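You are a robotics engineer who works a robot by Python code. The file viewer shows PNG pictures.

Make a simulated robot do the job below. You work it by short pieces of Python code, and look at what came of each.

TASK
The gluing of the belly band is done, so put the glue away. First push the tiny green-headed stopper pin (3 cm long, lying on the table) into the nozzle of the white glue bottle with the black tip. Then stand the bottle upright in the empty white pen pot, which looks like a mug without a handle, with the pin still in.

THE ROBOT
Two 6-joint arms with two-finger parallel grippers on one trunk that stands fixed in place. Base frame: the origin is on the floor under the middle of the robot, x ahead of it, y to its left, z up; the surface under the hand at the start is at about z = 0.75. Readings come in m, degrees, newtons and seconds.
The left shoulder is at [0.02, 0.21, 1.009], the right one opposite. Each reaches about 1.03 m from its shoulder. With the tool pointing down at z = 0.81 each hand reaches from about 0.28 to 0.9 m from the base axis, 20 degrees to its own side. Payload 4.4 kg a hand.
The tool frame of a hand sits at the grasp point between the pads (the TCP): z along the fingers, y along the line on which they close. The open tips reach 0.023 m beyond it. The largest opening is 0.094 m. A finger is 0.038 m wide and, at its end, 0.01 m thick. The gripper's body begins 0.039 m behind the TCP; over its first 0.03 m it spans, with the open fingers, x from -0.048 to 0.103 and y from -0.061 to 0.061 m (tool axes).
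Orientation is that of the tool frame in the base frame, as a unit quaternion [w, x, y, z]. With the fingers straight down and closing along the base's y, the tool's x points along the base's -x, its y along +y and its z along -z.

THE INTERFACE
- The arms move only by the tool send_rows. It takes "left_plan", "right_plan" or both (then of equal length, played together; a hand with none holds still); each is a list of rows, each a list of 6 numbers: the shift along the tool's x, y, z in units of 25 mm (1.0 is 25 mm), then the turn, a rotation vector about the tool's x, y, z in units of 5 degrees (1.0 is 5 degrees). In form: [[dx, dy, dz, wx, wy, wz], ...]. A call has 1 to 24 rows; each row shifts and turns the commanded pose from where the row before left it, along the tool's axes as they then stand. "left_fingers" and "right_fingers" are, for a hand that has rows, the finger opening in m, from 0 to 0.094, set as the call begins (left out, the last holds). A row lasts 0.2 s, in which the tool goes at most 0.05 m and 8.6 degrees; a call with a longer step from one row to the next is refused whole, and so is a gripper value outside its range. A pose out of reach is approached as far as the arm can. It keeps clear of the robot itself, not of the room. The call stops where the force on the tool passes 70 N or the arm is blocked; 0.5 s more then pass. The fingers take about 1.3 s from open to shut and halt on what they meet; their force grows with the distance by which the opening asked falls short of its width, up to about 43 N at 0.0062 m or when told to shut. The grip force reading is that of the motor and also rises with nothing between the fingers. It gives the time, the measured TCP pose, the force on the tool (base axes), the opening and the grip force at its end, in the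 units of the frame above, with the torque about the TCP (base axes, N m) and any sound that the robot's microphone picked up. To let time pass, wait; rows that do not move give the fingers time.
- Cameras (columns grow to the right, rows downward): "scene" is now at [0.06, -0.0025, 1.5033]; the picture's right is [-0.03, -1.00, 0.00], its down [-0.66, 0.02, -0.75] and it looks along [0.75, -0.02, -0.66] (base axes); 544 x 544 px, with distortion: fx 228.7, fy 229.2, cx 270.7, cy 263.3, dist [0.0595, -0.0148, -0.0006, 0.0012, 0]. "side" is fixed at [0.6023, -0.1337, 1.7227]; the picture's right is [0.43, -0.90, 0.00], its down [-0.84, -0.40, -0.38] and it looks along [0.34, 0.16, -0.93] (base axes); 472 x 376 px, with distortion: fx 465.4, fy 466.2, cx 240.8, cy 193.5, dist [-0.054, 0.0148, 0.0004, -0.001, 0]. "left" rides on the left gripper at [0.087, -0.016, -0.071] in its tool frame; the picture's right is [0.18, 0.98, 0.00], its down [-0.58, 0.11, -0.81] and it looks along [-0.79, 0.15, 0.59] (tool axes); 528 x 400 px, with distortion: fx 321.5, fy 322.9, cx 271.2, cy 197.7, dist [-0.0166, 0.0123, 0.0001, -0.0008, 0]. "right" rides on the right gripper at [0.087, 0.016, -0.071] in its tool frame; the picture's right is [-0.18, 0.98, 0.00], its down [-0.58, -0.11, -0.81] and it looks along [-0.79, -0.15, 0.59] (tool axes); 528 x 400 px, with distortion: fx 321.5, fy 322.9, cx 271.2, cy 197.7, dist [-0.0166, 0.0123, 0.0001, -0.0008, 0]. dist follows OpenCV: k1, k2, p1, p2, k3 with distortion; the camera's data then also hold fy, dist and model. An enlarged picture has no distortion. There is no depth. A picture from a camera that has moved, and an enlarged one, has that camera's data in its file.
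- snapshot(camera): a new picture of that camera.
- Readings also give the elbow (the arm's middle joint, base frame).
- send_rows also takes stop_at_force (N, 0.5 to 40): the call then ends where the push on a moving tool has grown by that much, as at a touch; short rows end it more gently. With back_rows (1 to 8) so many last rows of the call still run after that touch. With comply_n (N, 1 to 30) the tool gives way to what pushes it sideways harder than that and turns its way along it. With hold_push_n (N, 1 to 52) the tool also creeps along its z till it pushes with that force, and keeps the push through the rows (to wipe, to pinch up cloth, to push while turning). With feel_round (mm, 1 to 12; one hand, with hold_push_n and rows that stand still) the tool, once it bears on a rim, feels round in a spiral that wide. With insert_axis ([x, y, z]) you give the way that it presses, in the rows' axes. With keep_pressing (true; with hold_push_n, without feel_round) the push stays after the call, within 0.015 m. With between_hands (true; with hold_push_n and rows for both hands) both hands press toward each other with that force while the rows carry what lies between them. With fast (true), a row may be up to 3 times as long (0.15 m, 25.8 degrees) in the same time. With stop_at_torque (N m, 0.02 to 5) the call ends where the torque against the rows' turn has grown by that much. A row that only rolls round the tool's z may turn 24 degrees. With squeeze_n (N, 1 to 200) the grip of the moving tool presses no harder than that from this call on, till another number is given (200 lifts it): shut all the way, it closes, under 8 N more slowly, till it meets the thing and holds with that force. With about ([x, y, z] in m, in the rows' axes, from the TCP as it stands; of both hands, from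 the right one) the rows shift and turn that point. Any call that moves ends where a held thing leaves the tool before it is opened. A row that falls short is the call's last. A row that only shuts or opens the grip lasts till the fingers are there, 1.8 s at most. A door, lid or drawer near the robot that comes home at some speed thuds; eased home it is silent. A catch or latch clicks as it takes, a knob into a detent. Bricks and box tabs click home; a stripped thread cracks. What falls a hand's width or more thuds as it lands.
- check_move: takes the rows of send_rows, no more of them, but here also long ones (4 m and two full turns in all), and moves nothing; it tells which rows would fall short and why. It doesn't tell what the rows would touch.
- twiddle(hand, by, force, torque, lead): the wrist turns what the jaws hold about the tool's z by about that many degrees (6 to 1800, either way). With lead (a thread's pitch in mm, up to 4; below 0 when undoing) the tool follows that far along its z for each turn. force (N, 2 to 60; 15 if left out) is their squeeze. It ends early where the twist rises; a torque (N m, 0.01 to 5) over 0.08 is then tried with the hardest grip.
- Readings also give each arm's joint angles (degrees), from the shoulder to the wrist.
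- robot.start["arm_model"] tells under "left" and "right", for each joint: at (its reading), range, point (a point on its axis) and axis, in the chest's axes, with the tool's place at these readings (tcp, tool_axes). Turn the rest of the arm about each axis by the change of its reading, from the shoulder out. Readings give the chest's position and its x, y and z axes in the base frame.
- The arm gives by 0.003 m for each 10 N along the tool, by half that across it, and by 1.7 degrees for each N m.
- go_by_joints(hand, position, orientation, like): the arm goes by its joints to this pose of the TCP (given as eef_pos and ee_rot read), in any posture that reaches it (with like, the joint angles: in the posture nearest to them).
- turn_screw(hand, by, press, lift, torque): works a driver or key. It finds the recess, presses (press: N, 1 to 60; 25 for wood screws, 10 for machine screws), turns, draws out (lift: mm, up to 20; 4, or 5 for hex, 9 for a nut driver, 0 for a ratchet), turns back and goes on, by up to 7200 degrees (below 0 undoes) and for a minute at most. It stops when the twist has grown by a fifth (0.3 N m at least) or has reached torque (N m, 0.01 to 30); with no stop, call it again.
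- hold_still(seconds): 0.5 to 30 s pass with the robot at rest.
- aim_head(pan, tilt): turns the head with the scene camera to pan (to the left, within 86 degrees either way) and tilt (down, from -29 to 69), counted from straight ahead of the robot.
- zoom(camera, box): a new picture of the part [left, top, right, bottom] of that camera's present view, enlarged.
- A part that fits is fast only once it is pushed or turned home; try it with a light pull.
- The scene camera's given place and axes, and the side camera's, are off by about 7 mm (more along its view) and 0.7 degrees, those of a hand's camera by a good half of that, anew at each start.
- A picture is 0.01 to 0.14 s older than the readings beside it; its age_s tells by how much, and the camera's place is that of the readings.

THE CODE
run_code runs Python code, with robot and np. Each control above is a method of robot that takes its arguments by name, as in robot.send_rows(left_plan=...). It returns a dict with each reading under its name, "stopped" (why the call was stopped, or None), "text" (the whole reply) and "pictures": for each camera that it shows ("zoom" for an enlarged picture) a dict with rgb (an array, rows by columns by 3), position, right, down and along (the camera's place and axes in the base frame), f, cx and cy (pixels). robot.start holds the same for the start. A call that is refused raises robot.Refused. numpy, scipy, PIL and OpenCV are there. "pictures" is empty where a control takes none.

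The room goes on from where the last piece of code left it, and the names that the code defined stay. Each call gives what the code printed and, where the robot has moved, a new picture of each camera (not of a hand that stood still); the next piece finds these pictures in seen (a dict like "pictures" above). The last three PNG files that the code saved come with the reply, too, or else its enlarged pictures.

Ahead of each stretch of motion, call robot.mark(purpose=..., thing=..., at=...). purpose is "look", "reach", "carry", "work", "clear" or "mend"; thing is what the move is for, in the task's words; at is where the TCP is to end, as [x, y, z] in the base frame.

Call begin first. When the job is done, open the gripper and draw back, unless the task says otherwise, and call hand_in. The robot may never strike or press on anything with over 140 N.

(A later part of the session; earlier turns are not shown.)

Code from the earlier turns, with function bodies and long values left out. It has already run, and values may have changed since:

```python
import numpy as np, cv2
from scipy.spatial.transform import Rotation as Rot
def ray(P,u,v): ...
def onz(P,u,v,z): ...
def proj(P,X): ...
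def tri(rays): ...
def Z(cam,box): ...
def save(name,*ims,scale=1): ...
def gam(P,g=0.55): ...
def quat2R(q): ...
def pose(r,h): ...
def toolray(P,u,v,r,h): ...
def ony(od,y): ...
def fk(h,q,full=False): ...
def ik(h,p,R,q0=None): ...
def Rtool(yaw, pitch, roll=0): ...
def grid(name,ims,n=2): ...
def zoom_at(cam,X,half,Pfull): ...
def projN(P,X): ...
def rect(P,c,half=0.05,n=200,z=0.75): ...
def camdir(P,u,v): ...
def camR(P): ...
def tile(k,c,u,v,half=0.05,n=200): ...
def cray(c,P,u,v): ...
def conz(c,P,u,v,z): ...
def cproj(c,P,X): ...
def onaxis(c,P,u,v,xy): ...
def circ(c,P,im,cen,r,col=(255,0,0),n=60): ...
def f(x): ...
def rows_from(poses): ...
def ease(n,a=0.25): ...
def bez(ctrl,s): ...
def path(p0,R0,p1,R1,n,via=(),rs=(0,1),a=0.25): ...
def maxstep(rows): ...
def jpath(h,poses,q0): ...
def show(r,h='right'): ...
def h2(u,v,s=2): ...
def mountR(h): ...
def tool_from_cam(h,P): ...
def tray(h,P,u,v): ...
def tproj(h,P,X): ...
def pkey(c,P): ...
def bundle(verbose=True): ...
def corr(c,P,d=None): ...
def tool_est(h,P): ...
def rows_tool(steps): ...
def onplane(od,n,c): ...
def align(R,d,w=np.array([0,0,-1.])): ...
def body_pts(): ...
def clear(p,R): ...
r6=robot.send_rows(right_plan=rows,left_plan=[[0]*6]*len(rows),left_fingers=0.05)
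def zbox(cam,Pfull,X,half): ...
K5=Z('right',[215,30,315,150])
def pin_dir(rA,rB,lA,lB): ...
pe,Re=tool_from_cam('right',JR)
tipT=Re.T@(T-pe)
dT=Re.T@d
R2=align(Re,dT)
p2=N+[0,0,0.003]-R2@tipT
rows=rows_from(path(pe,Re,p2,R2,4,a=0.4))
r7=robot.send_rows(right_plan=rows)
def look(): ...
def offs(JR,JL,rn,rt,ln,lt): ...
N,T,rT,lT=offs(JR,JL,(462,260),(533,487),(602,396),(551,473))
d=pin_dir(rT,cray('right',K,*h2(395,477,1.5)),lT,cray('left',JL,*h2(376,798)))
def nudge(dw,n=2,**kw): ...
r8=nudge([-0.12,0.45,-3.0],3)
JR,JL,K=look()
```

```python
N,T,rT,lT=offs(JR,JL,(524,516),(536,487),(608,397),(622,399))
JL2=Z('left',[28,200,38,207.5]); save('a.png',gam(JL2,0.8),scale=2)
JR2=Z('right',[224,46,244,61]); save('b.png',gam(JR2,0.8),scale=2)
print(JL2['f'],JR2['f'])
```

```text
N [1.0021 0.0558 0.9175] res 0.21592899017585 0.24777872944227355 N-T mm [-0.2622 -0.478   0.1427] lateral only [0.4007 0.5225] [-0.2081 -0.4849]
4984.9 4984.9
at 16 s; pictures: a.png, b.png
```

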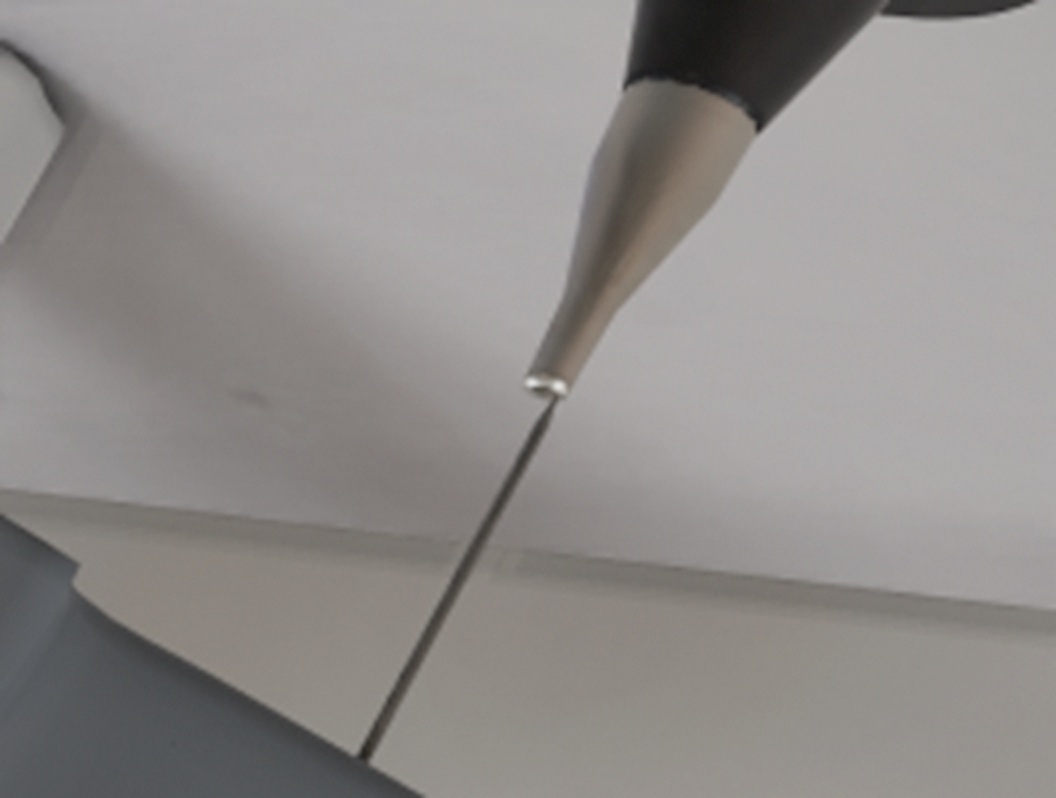

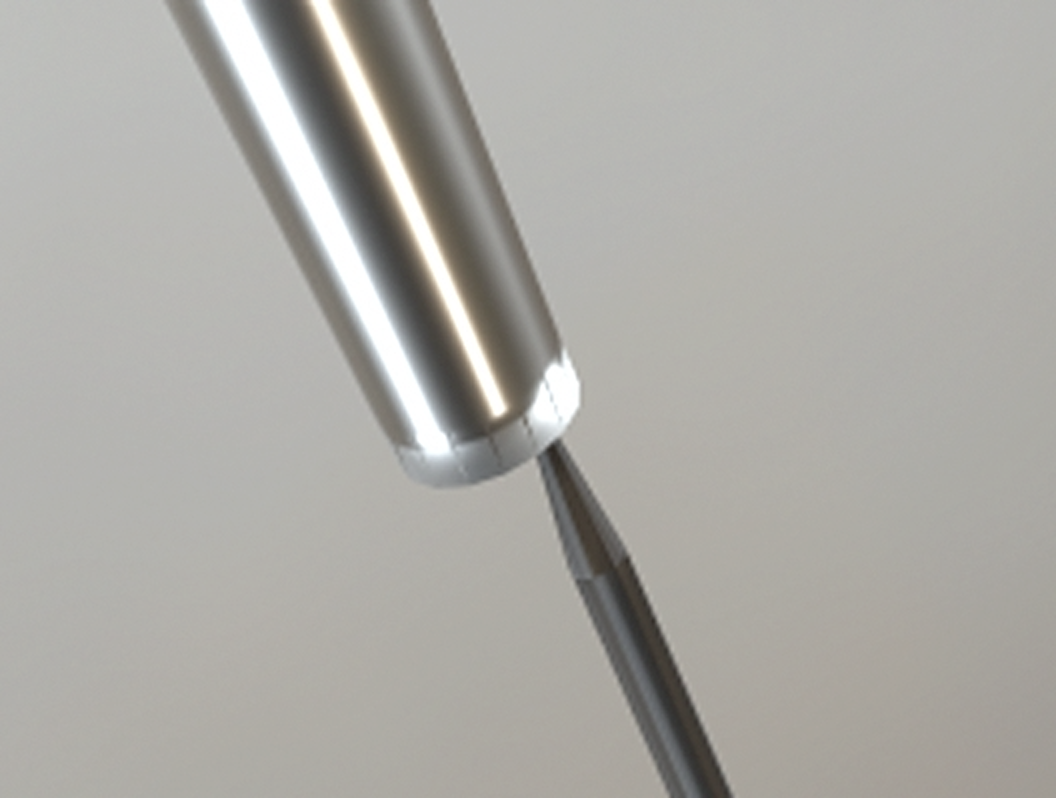

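```python
r9=nudge([-0.3,-0.6,0.0],2); show(r9)
JR,JL,K=look(); print(tool_from_cam('right',JR)[0])
```

```text
None t 16.9 {'eef_pos': [0.9866, 0.0424, 0.9616], 'ee_rot': [0.678, -0.161, 0.672, 0.25], 'force': [-0.3, 0.9, -0.5], 'moment': [0.03, 0.02, 0.0], 'opening': 0.0023, 'grasp_force': 43.2, 'joint angles': [-12.3, 82.0, 0.0, 41.2, -42.2, -31.2, 24.6], 'elbow': [0.48, -0.1235, 1.0658]}
[0.9858 0.0425 0.9611]
at 17 s; pictures: scene, side, a.png, b.png
```

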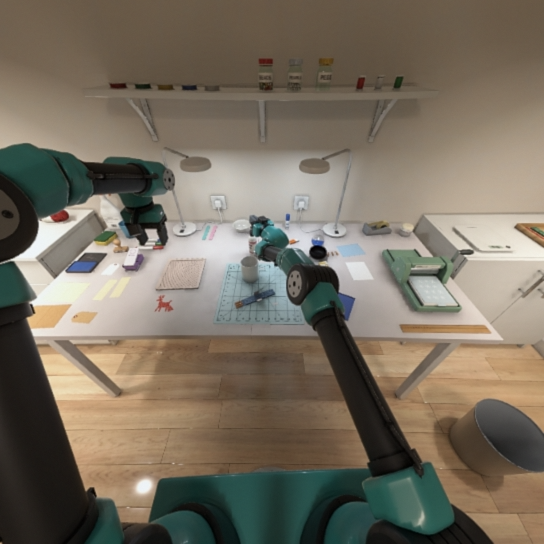

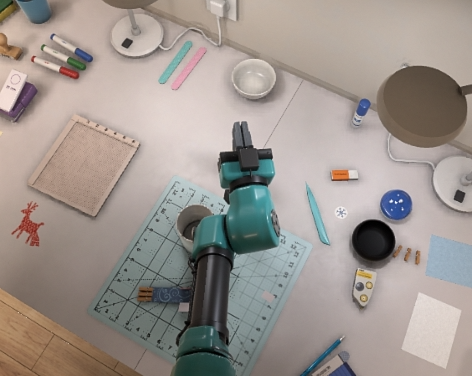

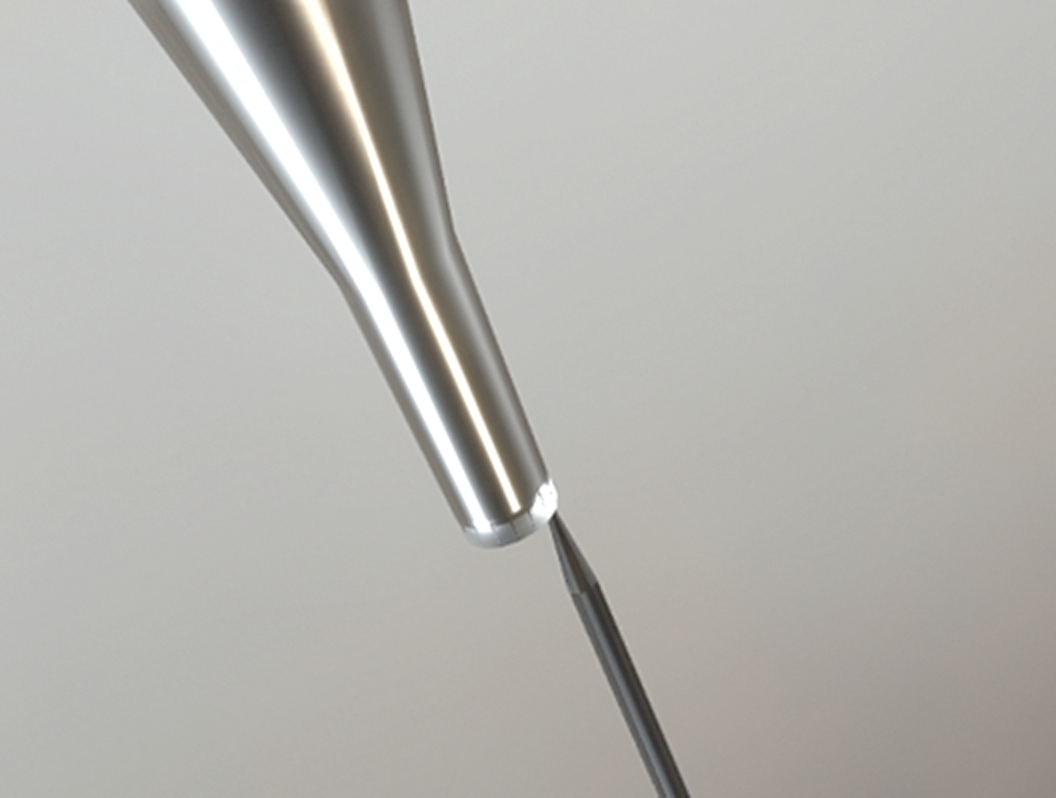

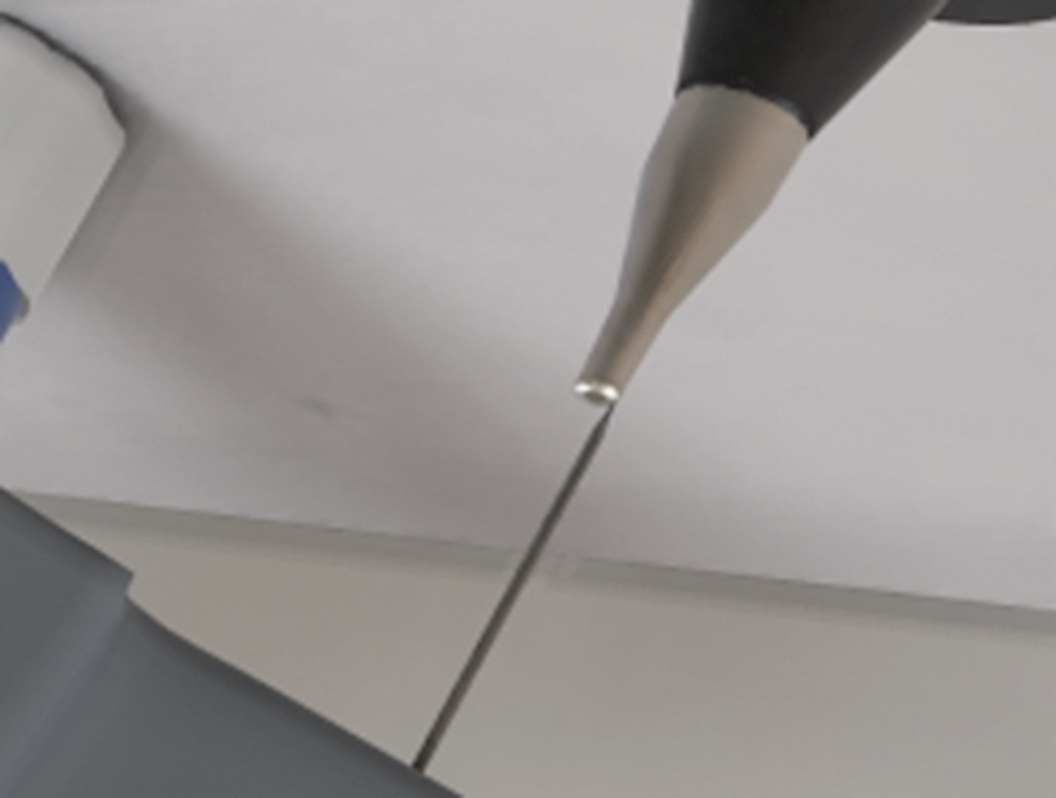

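```python
robot.mark(purpose='mend',thing='stopper pin, point off the lip of the nozzle',at=[0.9856,0.042,0.9628])
Rr=tool_from_cam('right',JR)[1]
r10=robot.send_rows(right_plan=rows_tool([Rr.T@np.array([0,0,0.001]),Rr.T@np.array([-0.00015,-0.0002,0.0005]),Rr.T@np.array([-0.00015,-0.0002,0])])); show(r10)
JR,JL,K=look(); print(tool_from_cam('right',JR)[0])
```

```text
None t 17.6 {'eef_pos': [0.9846, 0.0424, 0.9626], 'ee_rot': [0.678, -0.161, 0.672, 0.25], 'force': [-0.6, 0.2, 0.3], 'moment': [0.0, -0.03, 0.01], 'opening': 0.0023, 'grasp_force': 42.7, 'joint angles': [-12.4, 81.7, 0.0, 41.9, -41.8, -31.4, 24.2], 'elbow': [0.4784, -0.1239, 1.07]}
[0.9857 0.0423 0.9625]
at 18 s; pictures: scene, side, a.png, b.png
```

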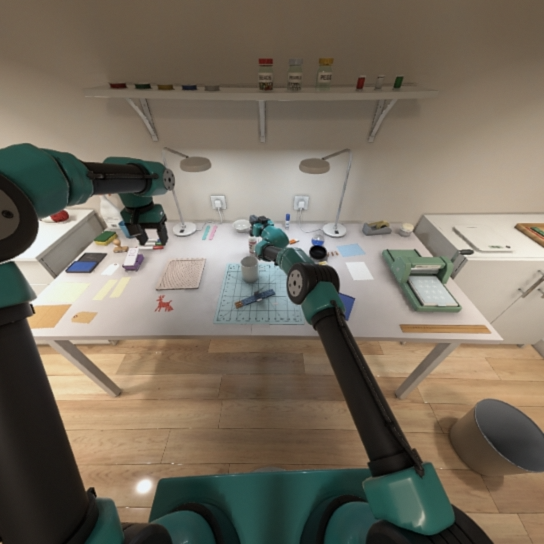

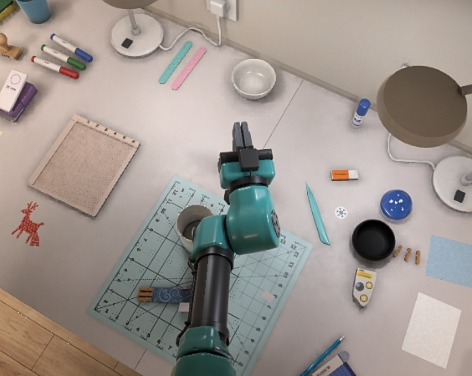

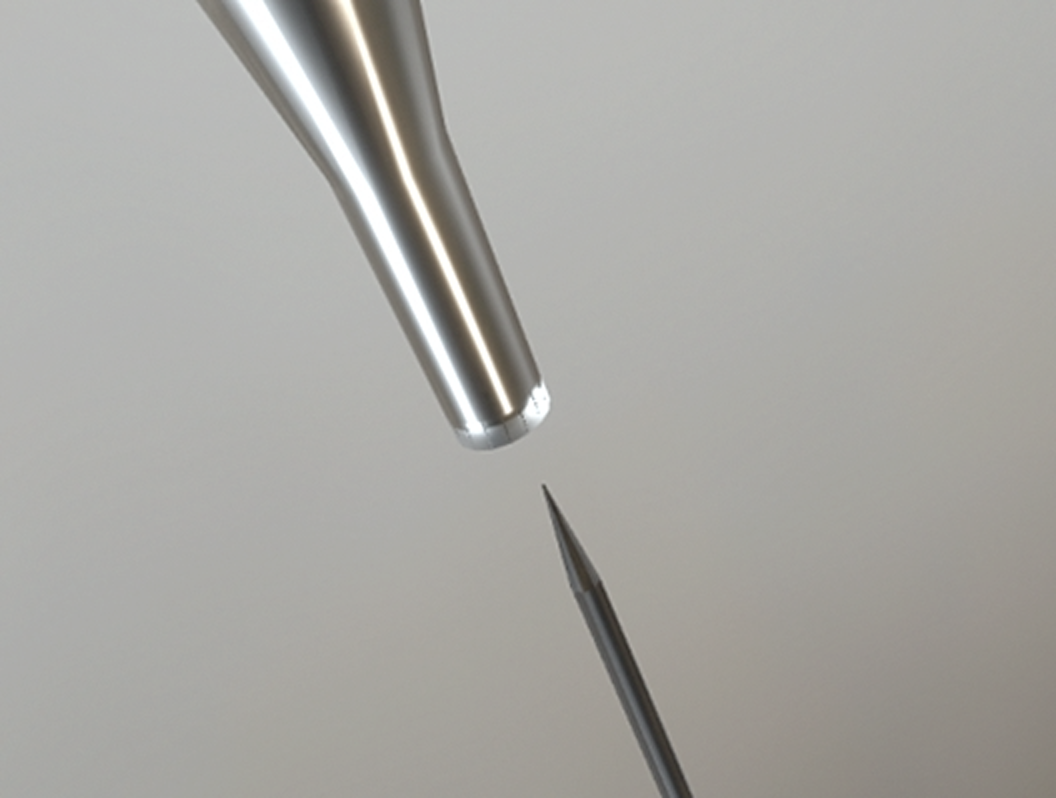

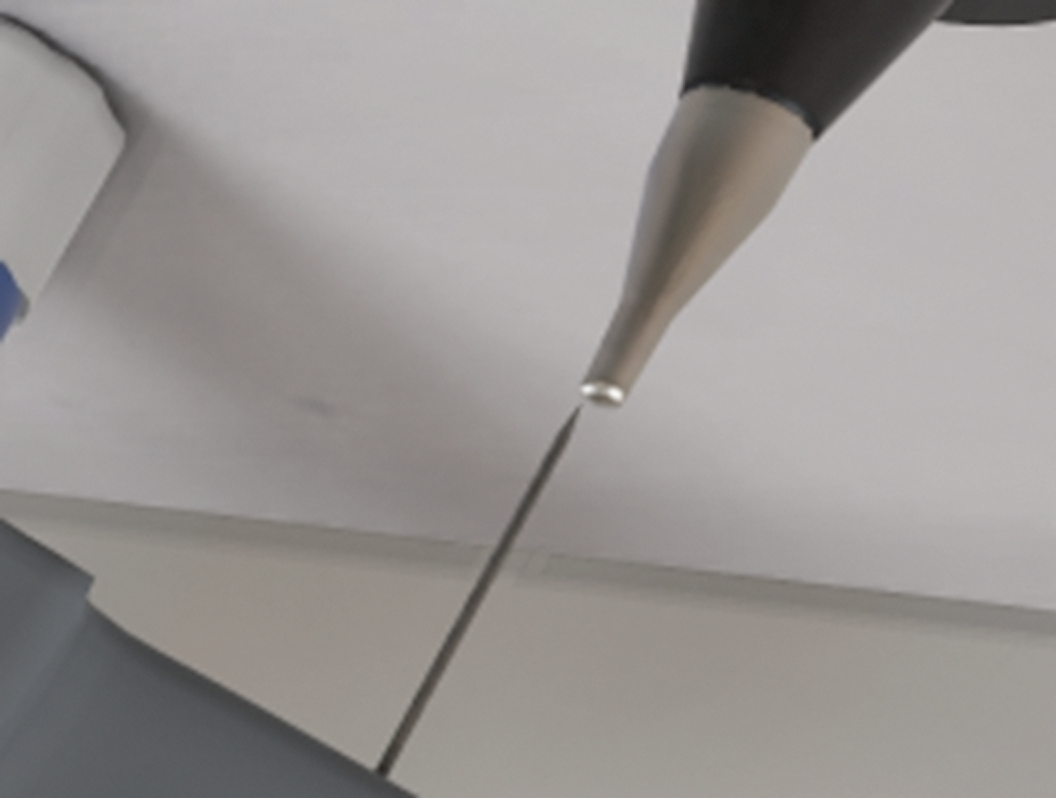

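```python
N,T,rT,lT=offs(JR,JL,(504,417),(543.5,484),(602,396),(581,403))
d=pin_dir(rT,cray('right',K,*h2(395,477,1.5)),lT,cray('left',JL,*h2(382,773))); print('pin dir',np.degrees(d[:2]))
for r in (r6,r7,r8,r9,r10): print(r['right_joint angles'],r['right_eef_pos'])
# jacobian of the pin tip
q=np.array(r10['right_joint angles'],float); f0=lambda q:(lambda p,R:p+R@tipT)(*fk('right',q))
for i in (0,1,3,4,5,6):
    dq=np.zeros(7); dq[i]=0.1; print(i,(f0(q+dq)-f0(q))*1000)
```

```text
N [1.0021 0.0556 0.9174] res 0.22913574485686378 0.2795078869943545 N-T mm [ 0.8502  0.1407 -0.9753] lateral only [ 0.1593 -0.5984] [0.9385 0.1309]
pin dir [-0.4359  0.6314]
[-12.6, 80.2, 0.0, 43.5, -41.2, -31.1, 25.4] [0.9832, 0.0412, 0.9711]
[-12.4, 81.7, 0.0, 41.3, -42.2, -31.0, 24.7] [0.9861, 0.0425, 0.9644]
[-12.4, 82.1, 0.0, 41.0, -42.2, -31.1, 24.6] [0.9856, 0.043, 0.9613]
[-12.3, 82.0, 0.0, 41.2, -42.2, -31.2, 24.6] [0.9866, 0.0424, 0.9616]
[-12.4, 81.7, 0.0, 41.9, -41.8, -31.4, 24.2] [0.9846, 0.0424, 0.9626]
0 [ 0.3787 -1.6075 -0.5868]
1 [-0.3025  0.5384 -1.6689]
3 [-0.3478  0.2485 -0.904 ]
4 [ 0.0342 -0.1379 -0.047 ]
5 [ 0.0073 -0.1176 -0.3273]
6 [-0.0437  0.0649  0.0032]
at 18 s; pictures: none, as the robot has not moved
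```

```python
JR,JL,K=look(); print(tool_from_cam('right',JR)[0]); s=robot.snapshot(camera='right'); print(s['text'],s['taken'])
```

```text
[0.9857 0.0423 0.9625]
taken
at 18 s; pictures: a.png, b.png
```

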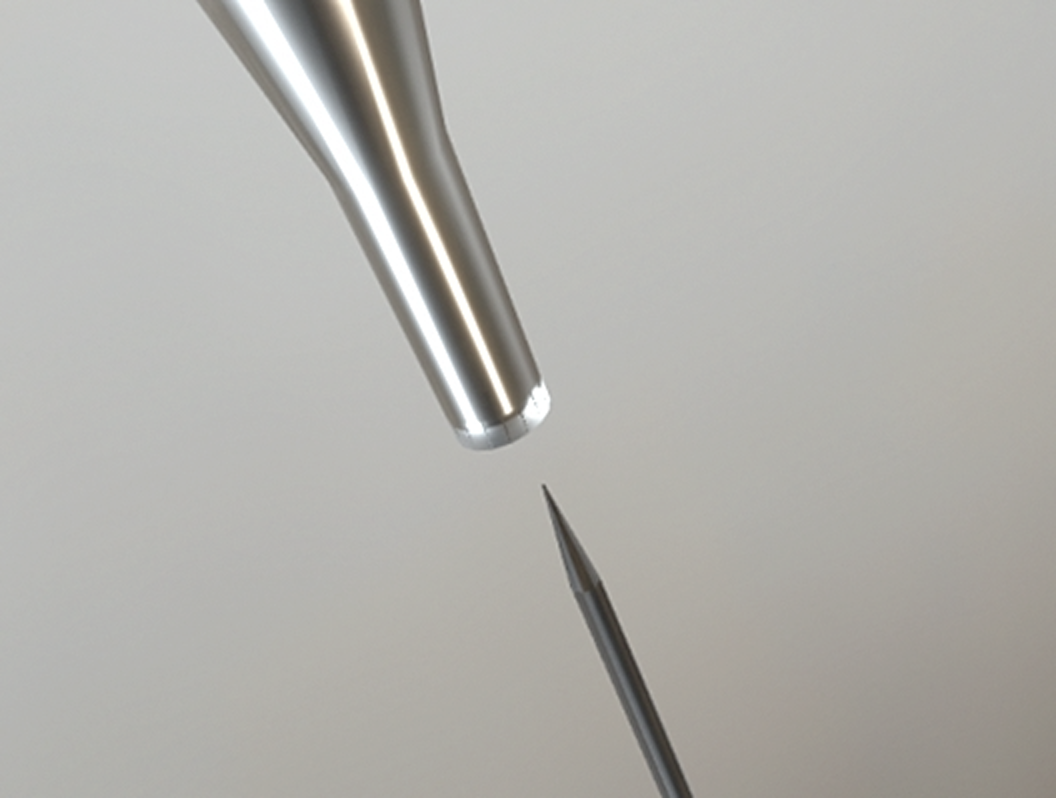

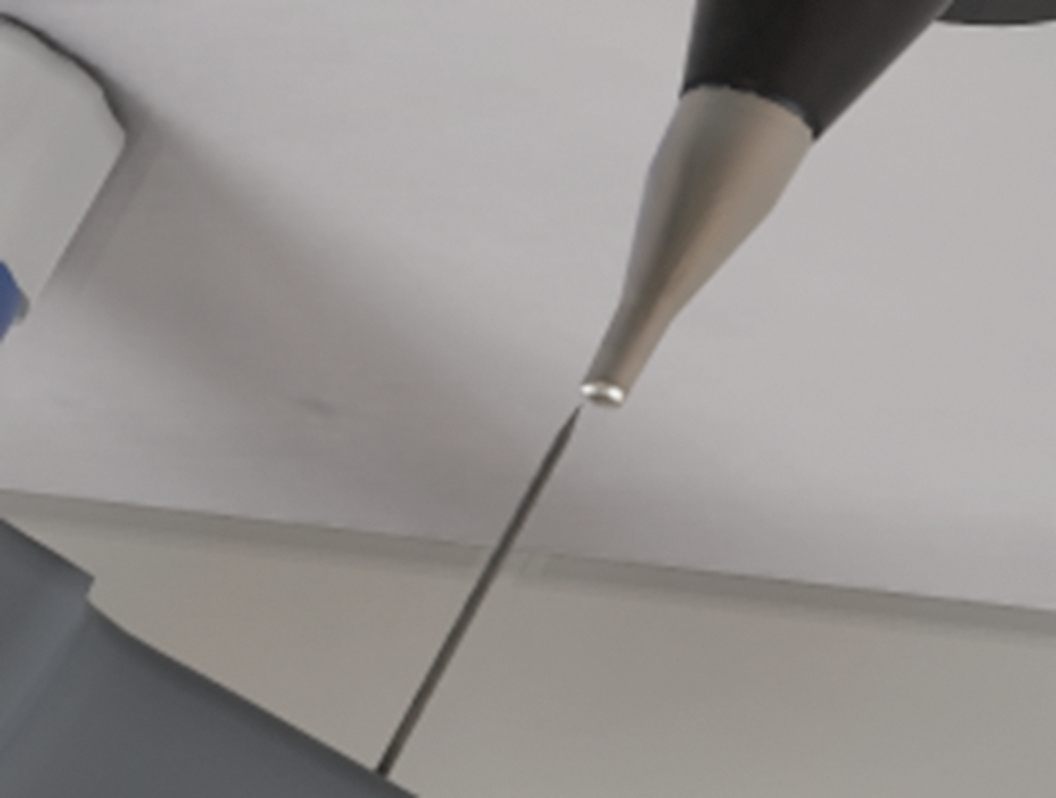

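```python
r=robot.hold_still(seconds=0.7); show(r)
JR,JL,K=look(); print(tool_from_cam('right',JR)[0])
```

```text
None t 18.3 {'eef_pos': [0.9847, 0.0423, 0.9626], 'ee_rot': [0.678, -0.162, 0.671, 0.251], 'force': [0.3, -0.5, 0.2], 'mean force': [-0.13, -0.22, -0.09], 'moment': [0.0, 0.04, -0.01], 'opening': 0.0023, 'grasp_force': 43.0, 'joint angles': [-12.4, 81.7, 0.0, 41.9, -41.8, -31.4, 24.2], 'elbow': [0.4784, -0.1239, 1.07]}
[0.9857 0.0422 0.9624]
at 18 s; pictures: scene, side, a.png, b.png
```

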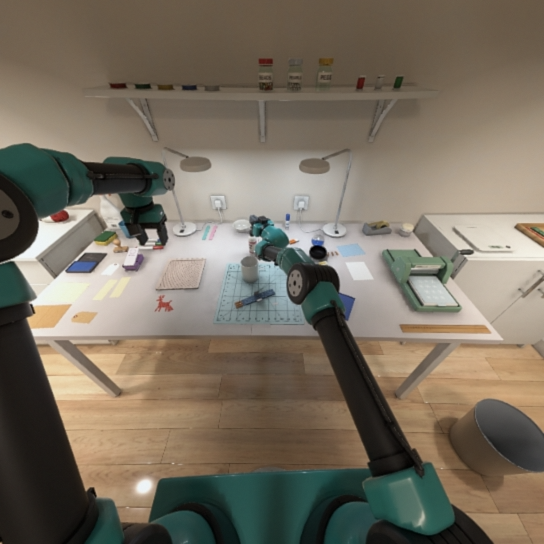

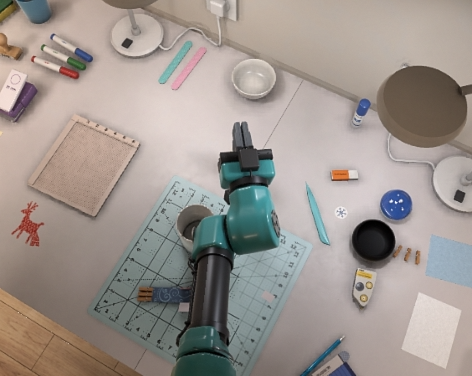

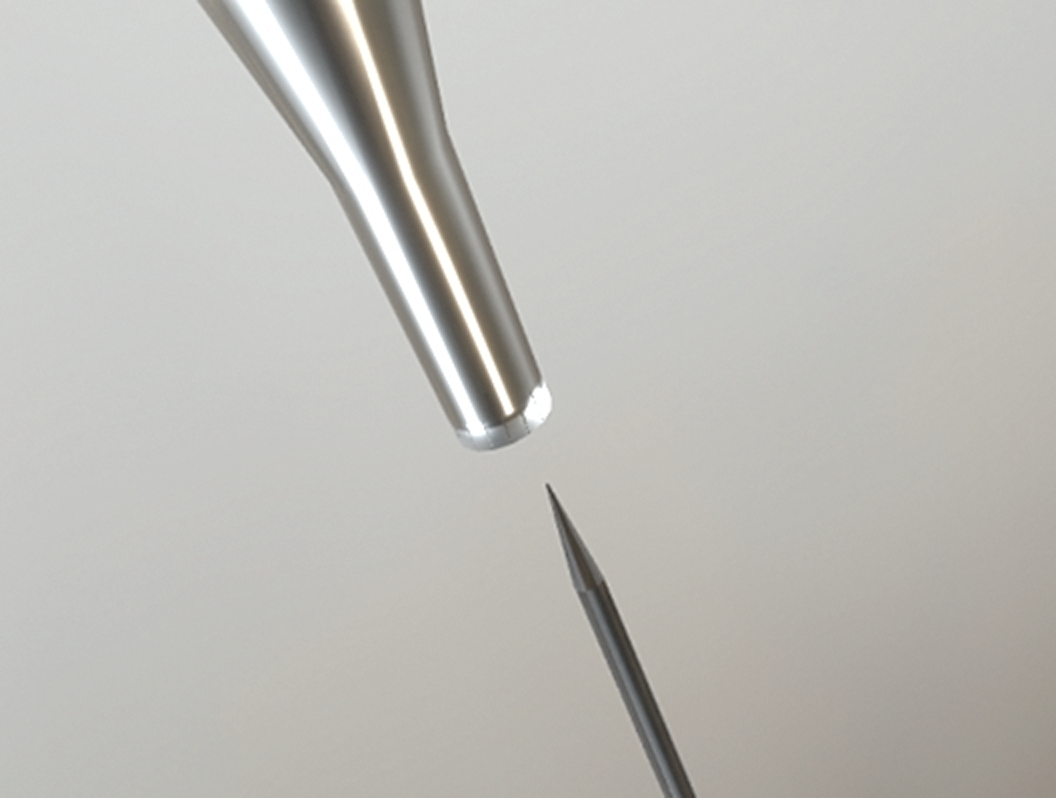

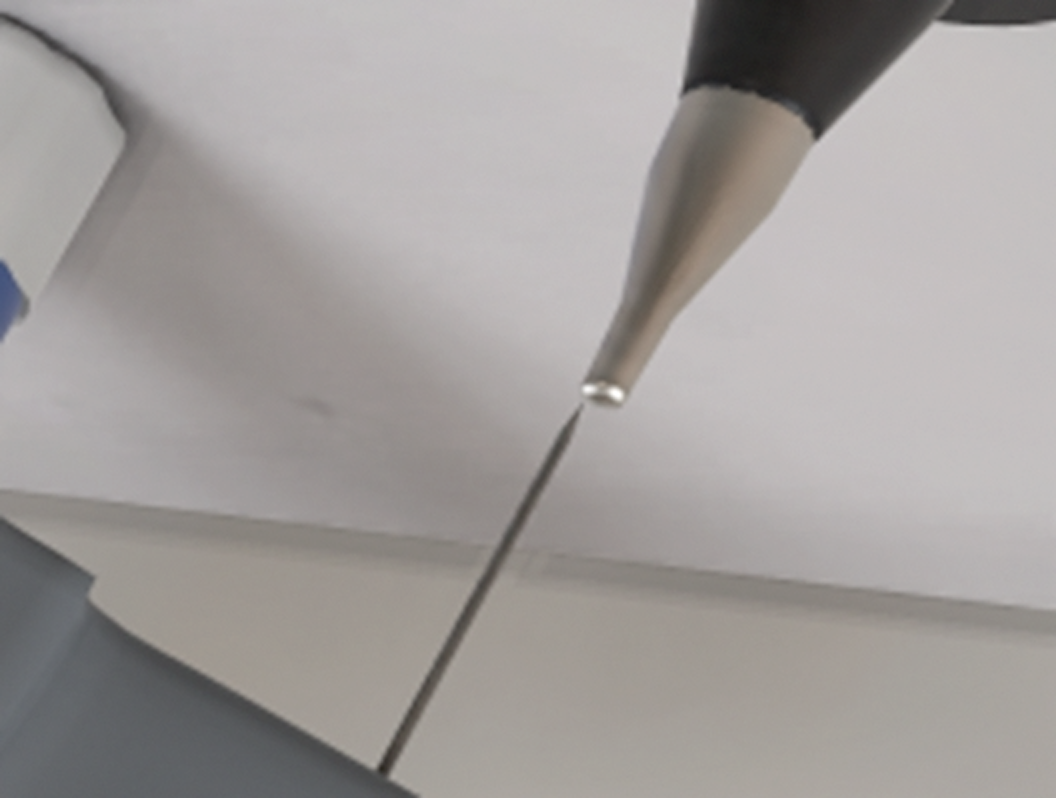

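```python
robot.mark(purpose='work',thing='stopper pin into the nozzle of the glue bottle',at=[0.986,0.043,0.935])
def nudge(dw,n=2,pad=1,**kw):
    Rr=tool_from_cam('right',JR)[1]; v=Rr.T@np.array(dw)*0.001
    return robot.send_rows(right_plan=rows_tool([v/n]*n+[np.zeros(3)]*pad),**kw)
r=nudge([0.75,-0.05,0.0],2); show(r)
JR,JL,K=look(); print(tool_from_cam('right',JR)[0])
```

```text
None t 19.0 {'eef_pos': [0.9847, 0.0423, 0.9626], 'ee_rot': [0.678, -0.162, 0.671, 0.251], 'force': [-0.5, 0.1, 0.6], 'moment': [0.02, 0.02, -0.02], 'opening': 0.0023, 'grasp_force': 42.9, 'joint angles': [-12.4, 81.7, 0.0, 41.9, -41.8, -31.4, 24.2], 'elbow': [0.4784, -0.1239, 1.07]}
[0.9857 0.0422 0.9624]
at 19 s; pictures: scene, side, a.png, b.png
```

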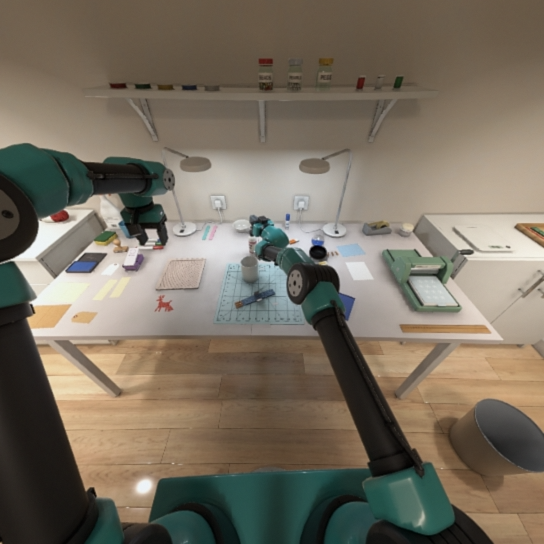

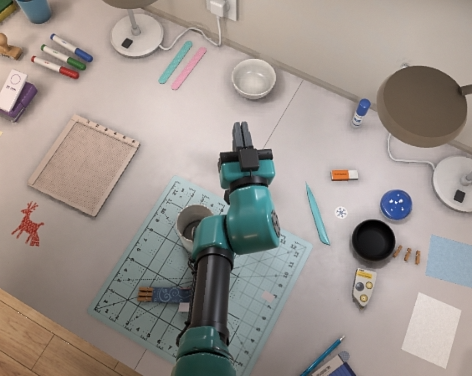

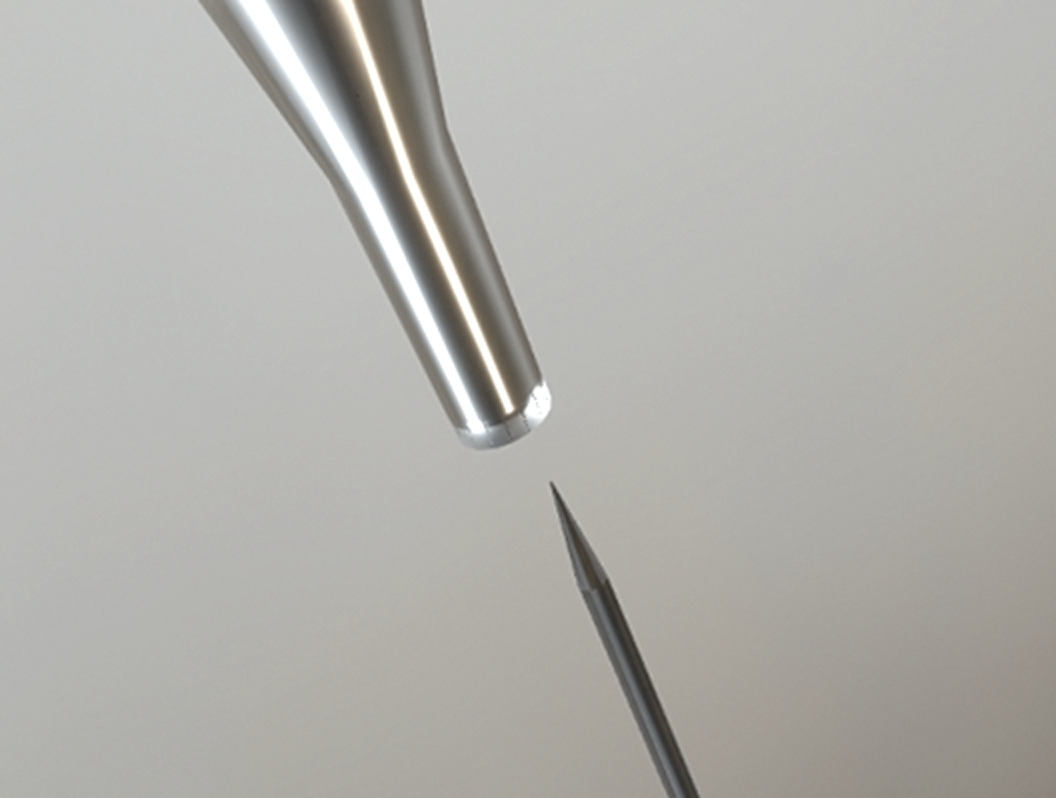

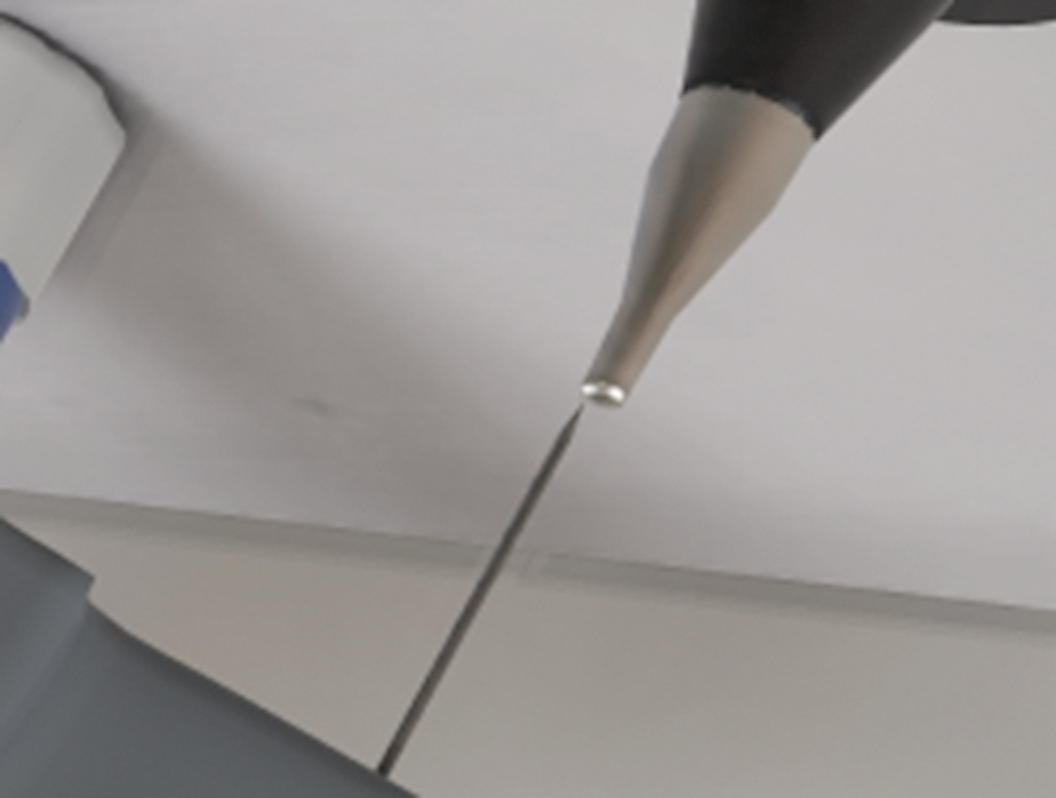

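```python
r=nudge([0.5,-0.1,0.0],1); show(r)
JR,JL,K=look(); print(tool_from_cam('right',JR)[0])
J=np.zeros((6,6)); idx=[0,1,3,4,5,6]; q=np.array(r['right_joint angles'],float); pq,Rq=fk('right',q)
for k,i in enumerate(idx):
    dq=np.zeros(7); dq[i]=0.01; p_,R_=fk('right',q+dq); J[:3,k]=(p_+R_@tipT-pq-Rq@tipT)*1e5; J[3:,k]=np.degrees(Rot.from_matrix(R_@Rq.T).as_rotvec())*100
print(np.linalg.inv(J)[:,:3].T)
```

```text
None t 19.5 {'eef_pos': [0.985, 0.0419, 0.9635], 'ee_rot': [0.678, -0.161, 0.672, 0.251], 'force': [-0.1, -0.8, -0.5], 'moment': [0.02, 0.0, 0.03], 'opening': 0.0023, 'grasp_force': 42.8, 'joint angles': [-12.4, 81.8, 0.0, 41.3, -42.2, -31.2, 24.6], 'elbow': [0.4787, -0.126, 1.0665]}
[0.9869 0.0433 0.9624]
[[ 0.0378  0.2725 -0.5796 -0.4002  0.2063  0.4437]
 [-0.0659  0.0809 -0.1368  0.0415  0.0786 -0.0064]
 [-0.0228 -0.0842  0.0452 -0.0076  0.0418  0.0234]]
at 20 s; pictures: scene, side, a.png, b.png
```

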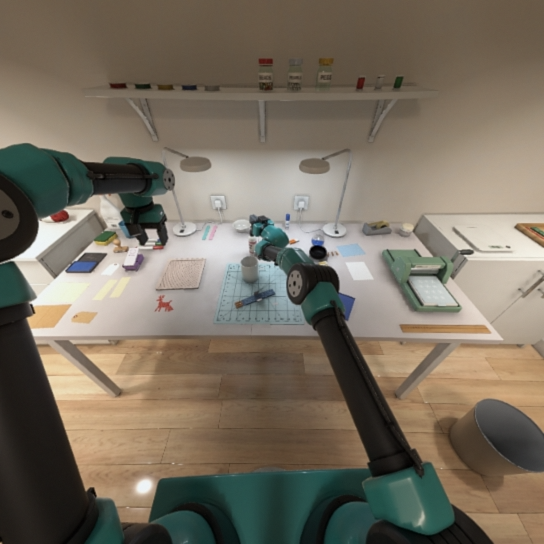

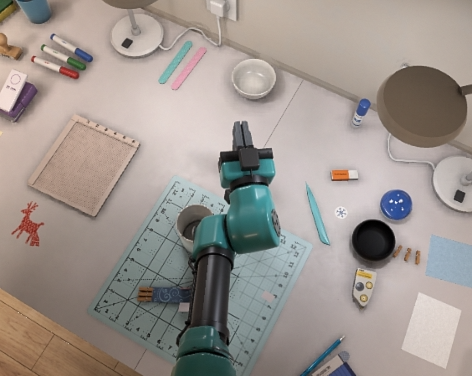

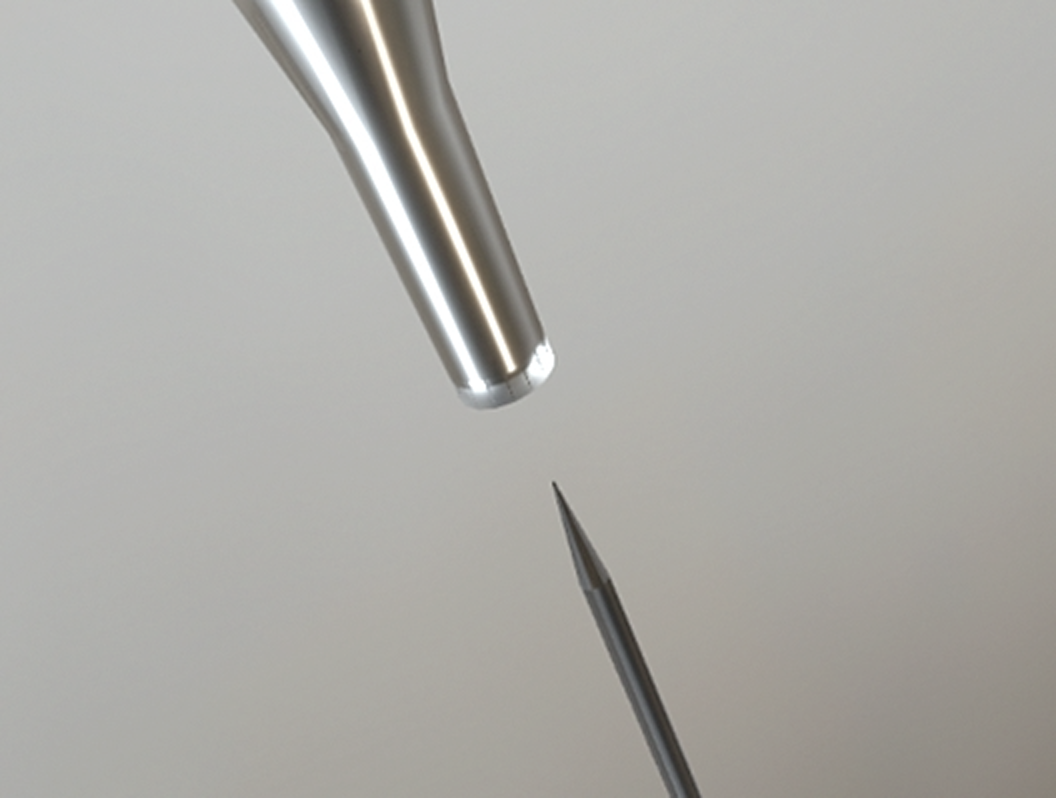

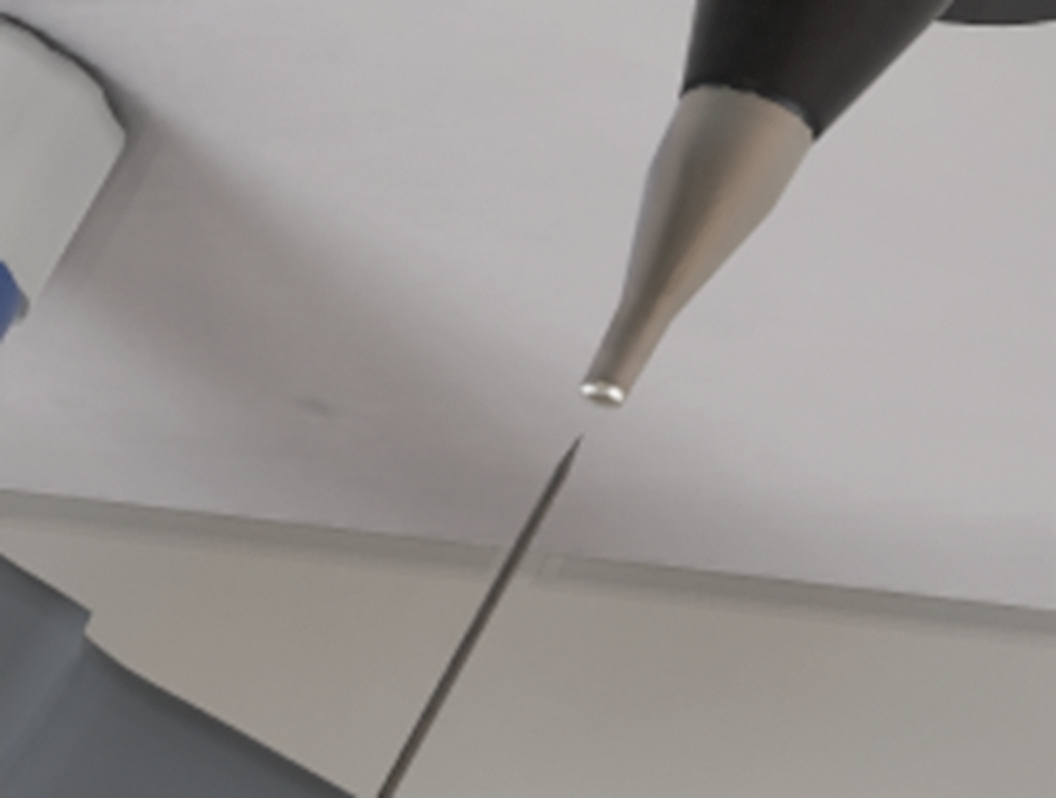

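```python
N,T,rT,lT=offs(JR,JL,(508,376),(553.5,481),(602,396),(582,433))
```

```text
N [1.0024 0.0561 0.9167] res 0.9842222180695556 1.0136154492395981 N-T mm [-0.0458  0.0122 -2.0721] lateral only [-0.0037 -0.0167] [0.0169 0.0093]
at 20 s; pictures: none, as the robot has not moved
```

```python
r=nudge([0,-0.1,-1.1],2); show(r)
JR,JL,K=look(); print(tool_from_cam('right',JR)[0])
```

```text
None t 20.2 {'eef_pos': [0.9864, 0.0416, 0.9615], 'ee_rot': [0.678, -0.161, 0.672, 0.251], 'force': [0.5, -0.5, 0.7], 'moment': [0.01, -0.01, 0.0], 'opening': 0.0023, 'grasp_force': 43.0, 'joint angles': [-12.3, 81.9, 0.0, 41.3, -42.2, -31.2, 24.6], 'elbow': [0.4787, -0.126, 1.0665]}
[0.9856 0.0417 0.9622]
at 20 s; pictures: scene, side, a.png, b.png
```

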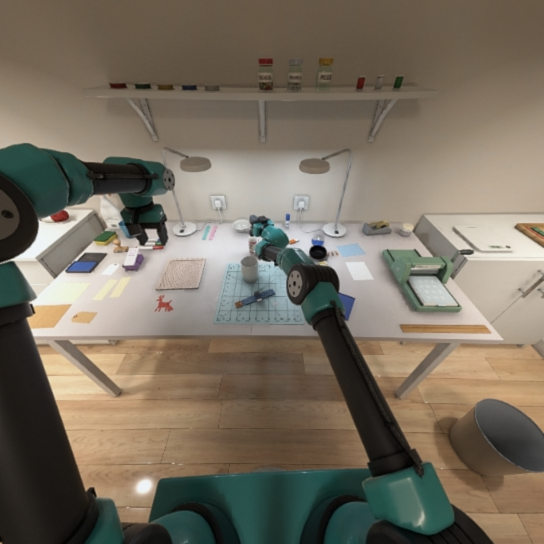

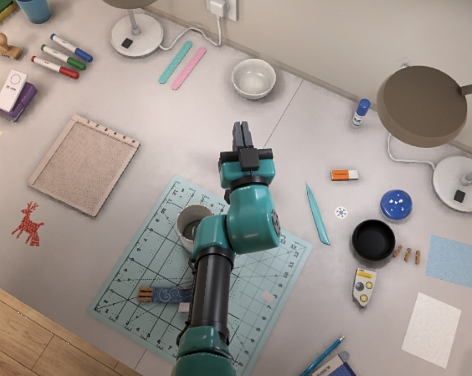

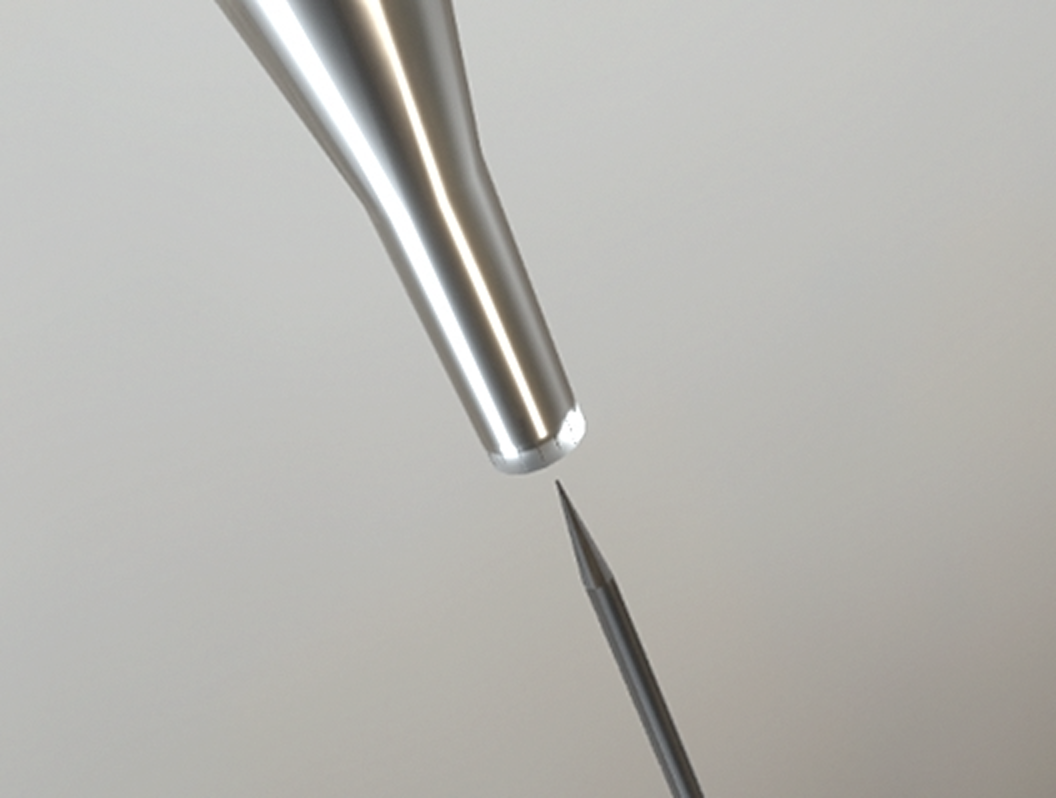

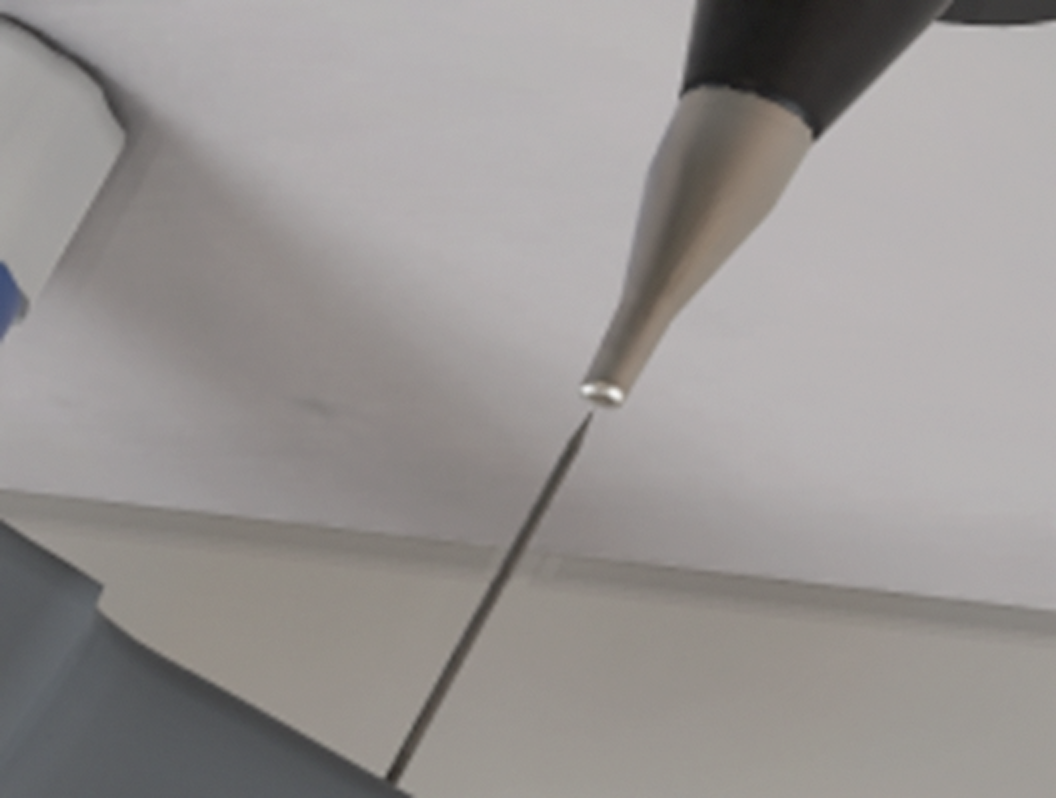

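```python
N,T,rT,lT=offs(JR,JL,(539,440),(557,479),(602,396),(592.5,409))
e=(N-T)*1000
r=nudge([float(np.clip(e[0],-.15,.15)),float(np.clip(e[1],-.15,.15))-0.05,-2.5],4,stop_at_force=3); show(r)
JR,JL,K=look(); print(tool_from_cam('right',JR)[0])
```

```text
N [1.002  0.0555 0.9176] res 0.03107387133944077 0.008726884465681872 N-T mm [ 0.0665  0.0333 -0.7703] lateral only [ 0.0169 -0.0915] [0.1345 0.0254]
None t 21.4 {'eef_pos': [0.986, 0.0421, 0.9598], 'ee_rot': [0.681, -0.164, 0.669, 0.25], 'force': [0.9, 0.5, -0.1], 'moment': [0.06, 0.03, 0.04], 'opening': 0.0023, 'grasp_force': 43.3, 'joint angles': [-12.2, 82.4, 0.0, 40.9, -42.2, -31.6, 24.3], 'elbow': [0.4752, -0.1237, 1.062]}
[0.9857 0.0427 0.9597]
at 21 s; pictures: scene, right, side, a.png, b.png
```

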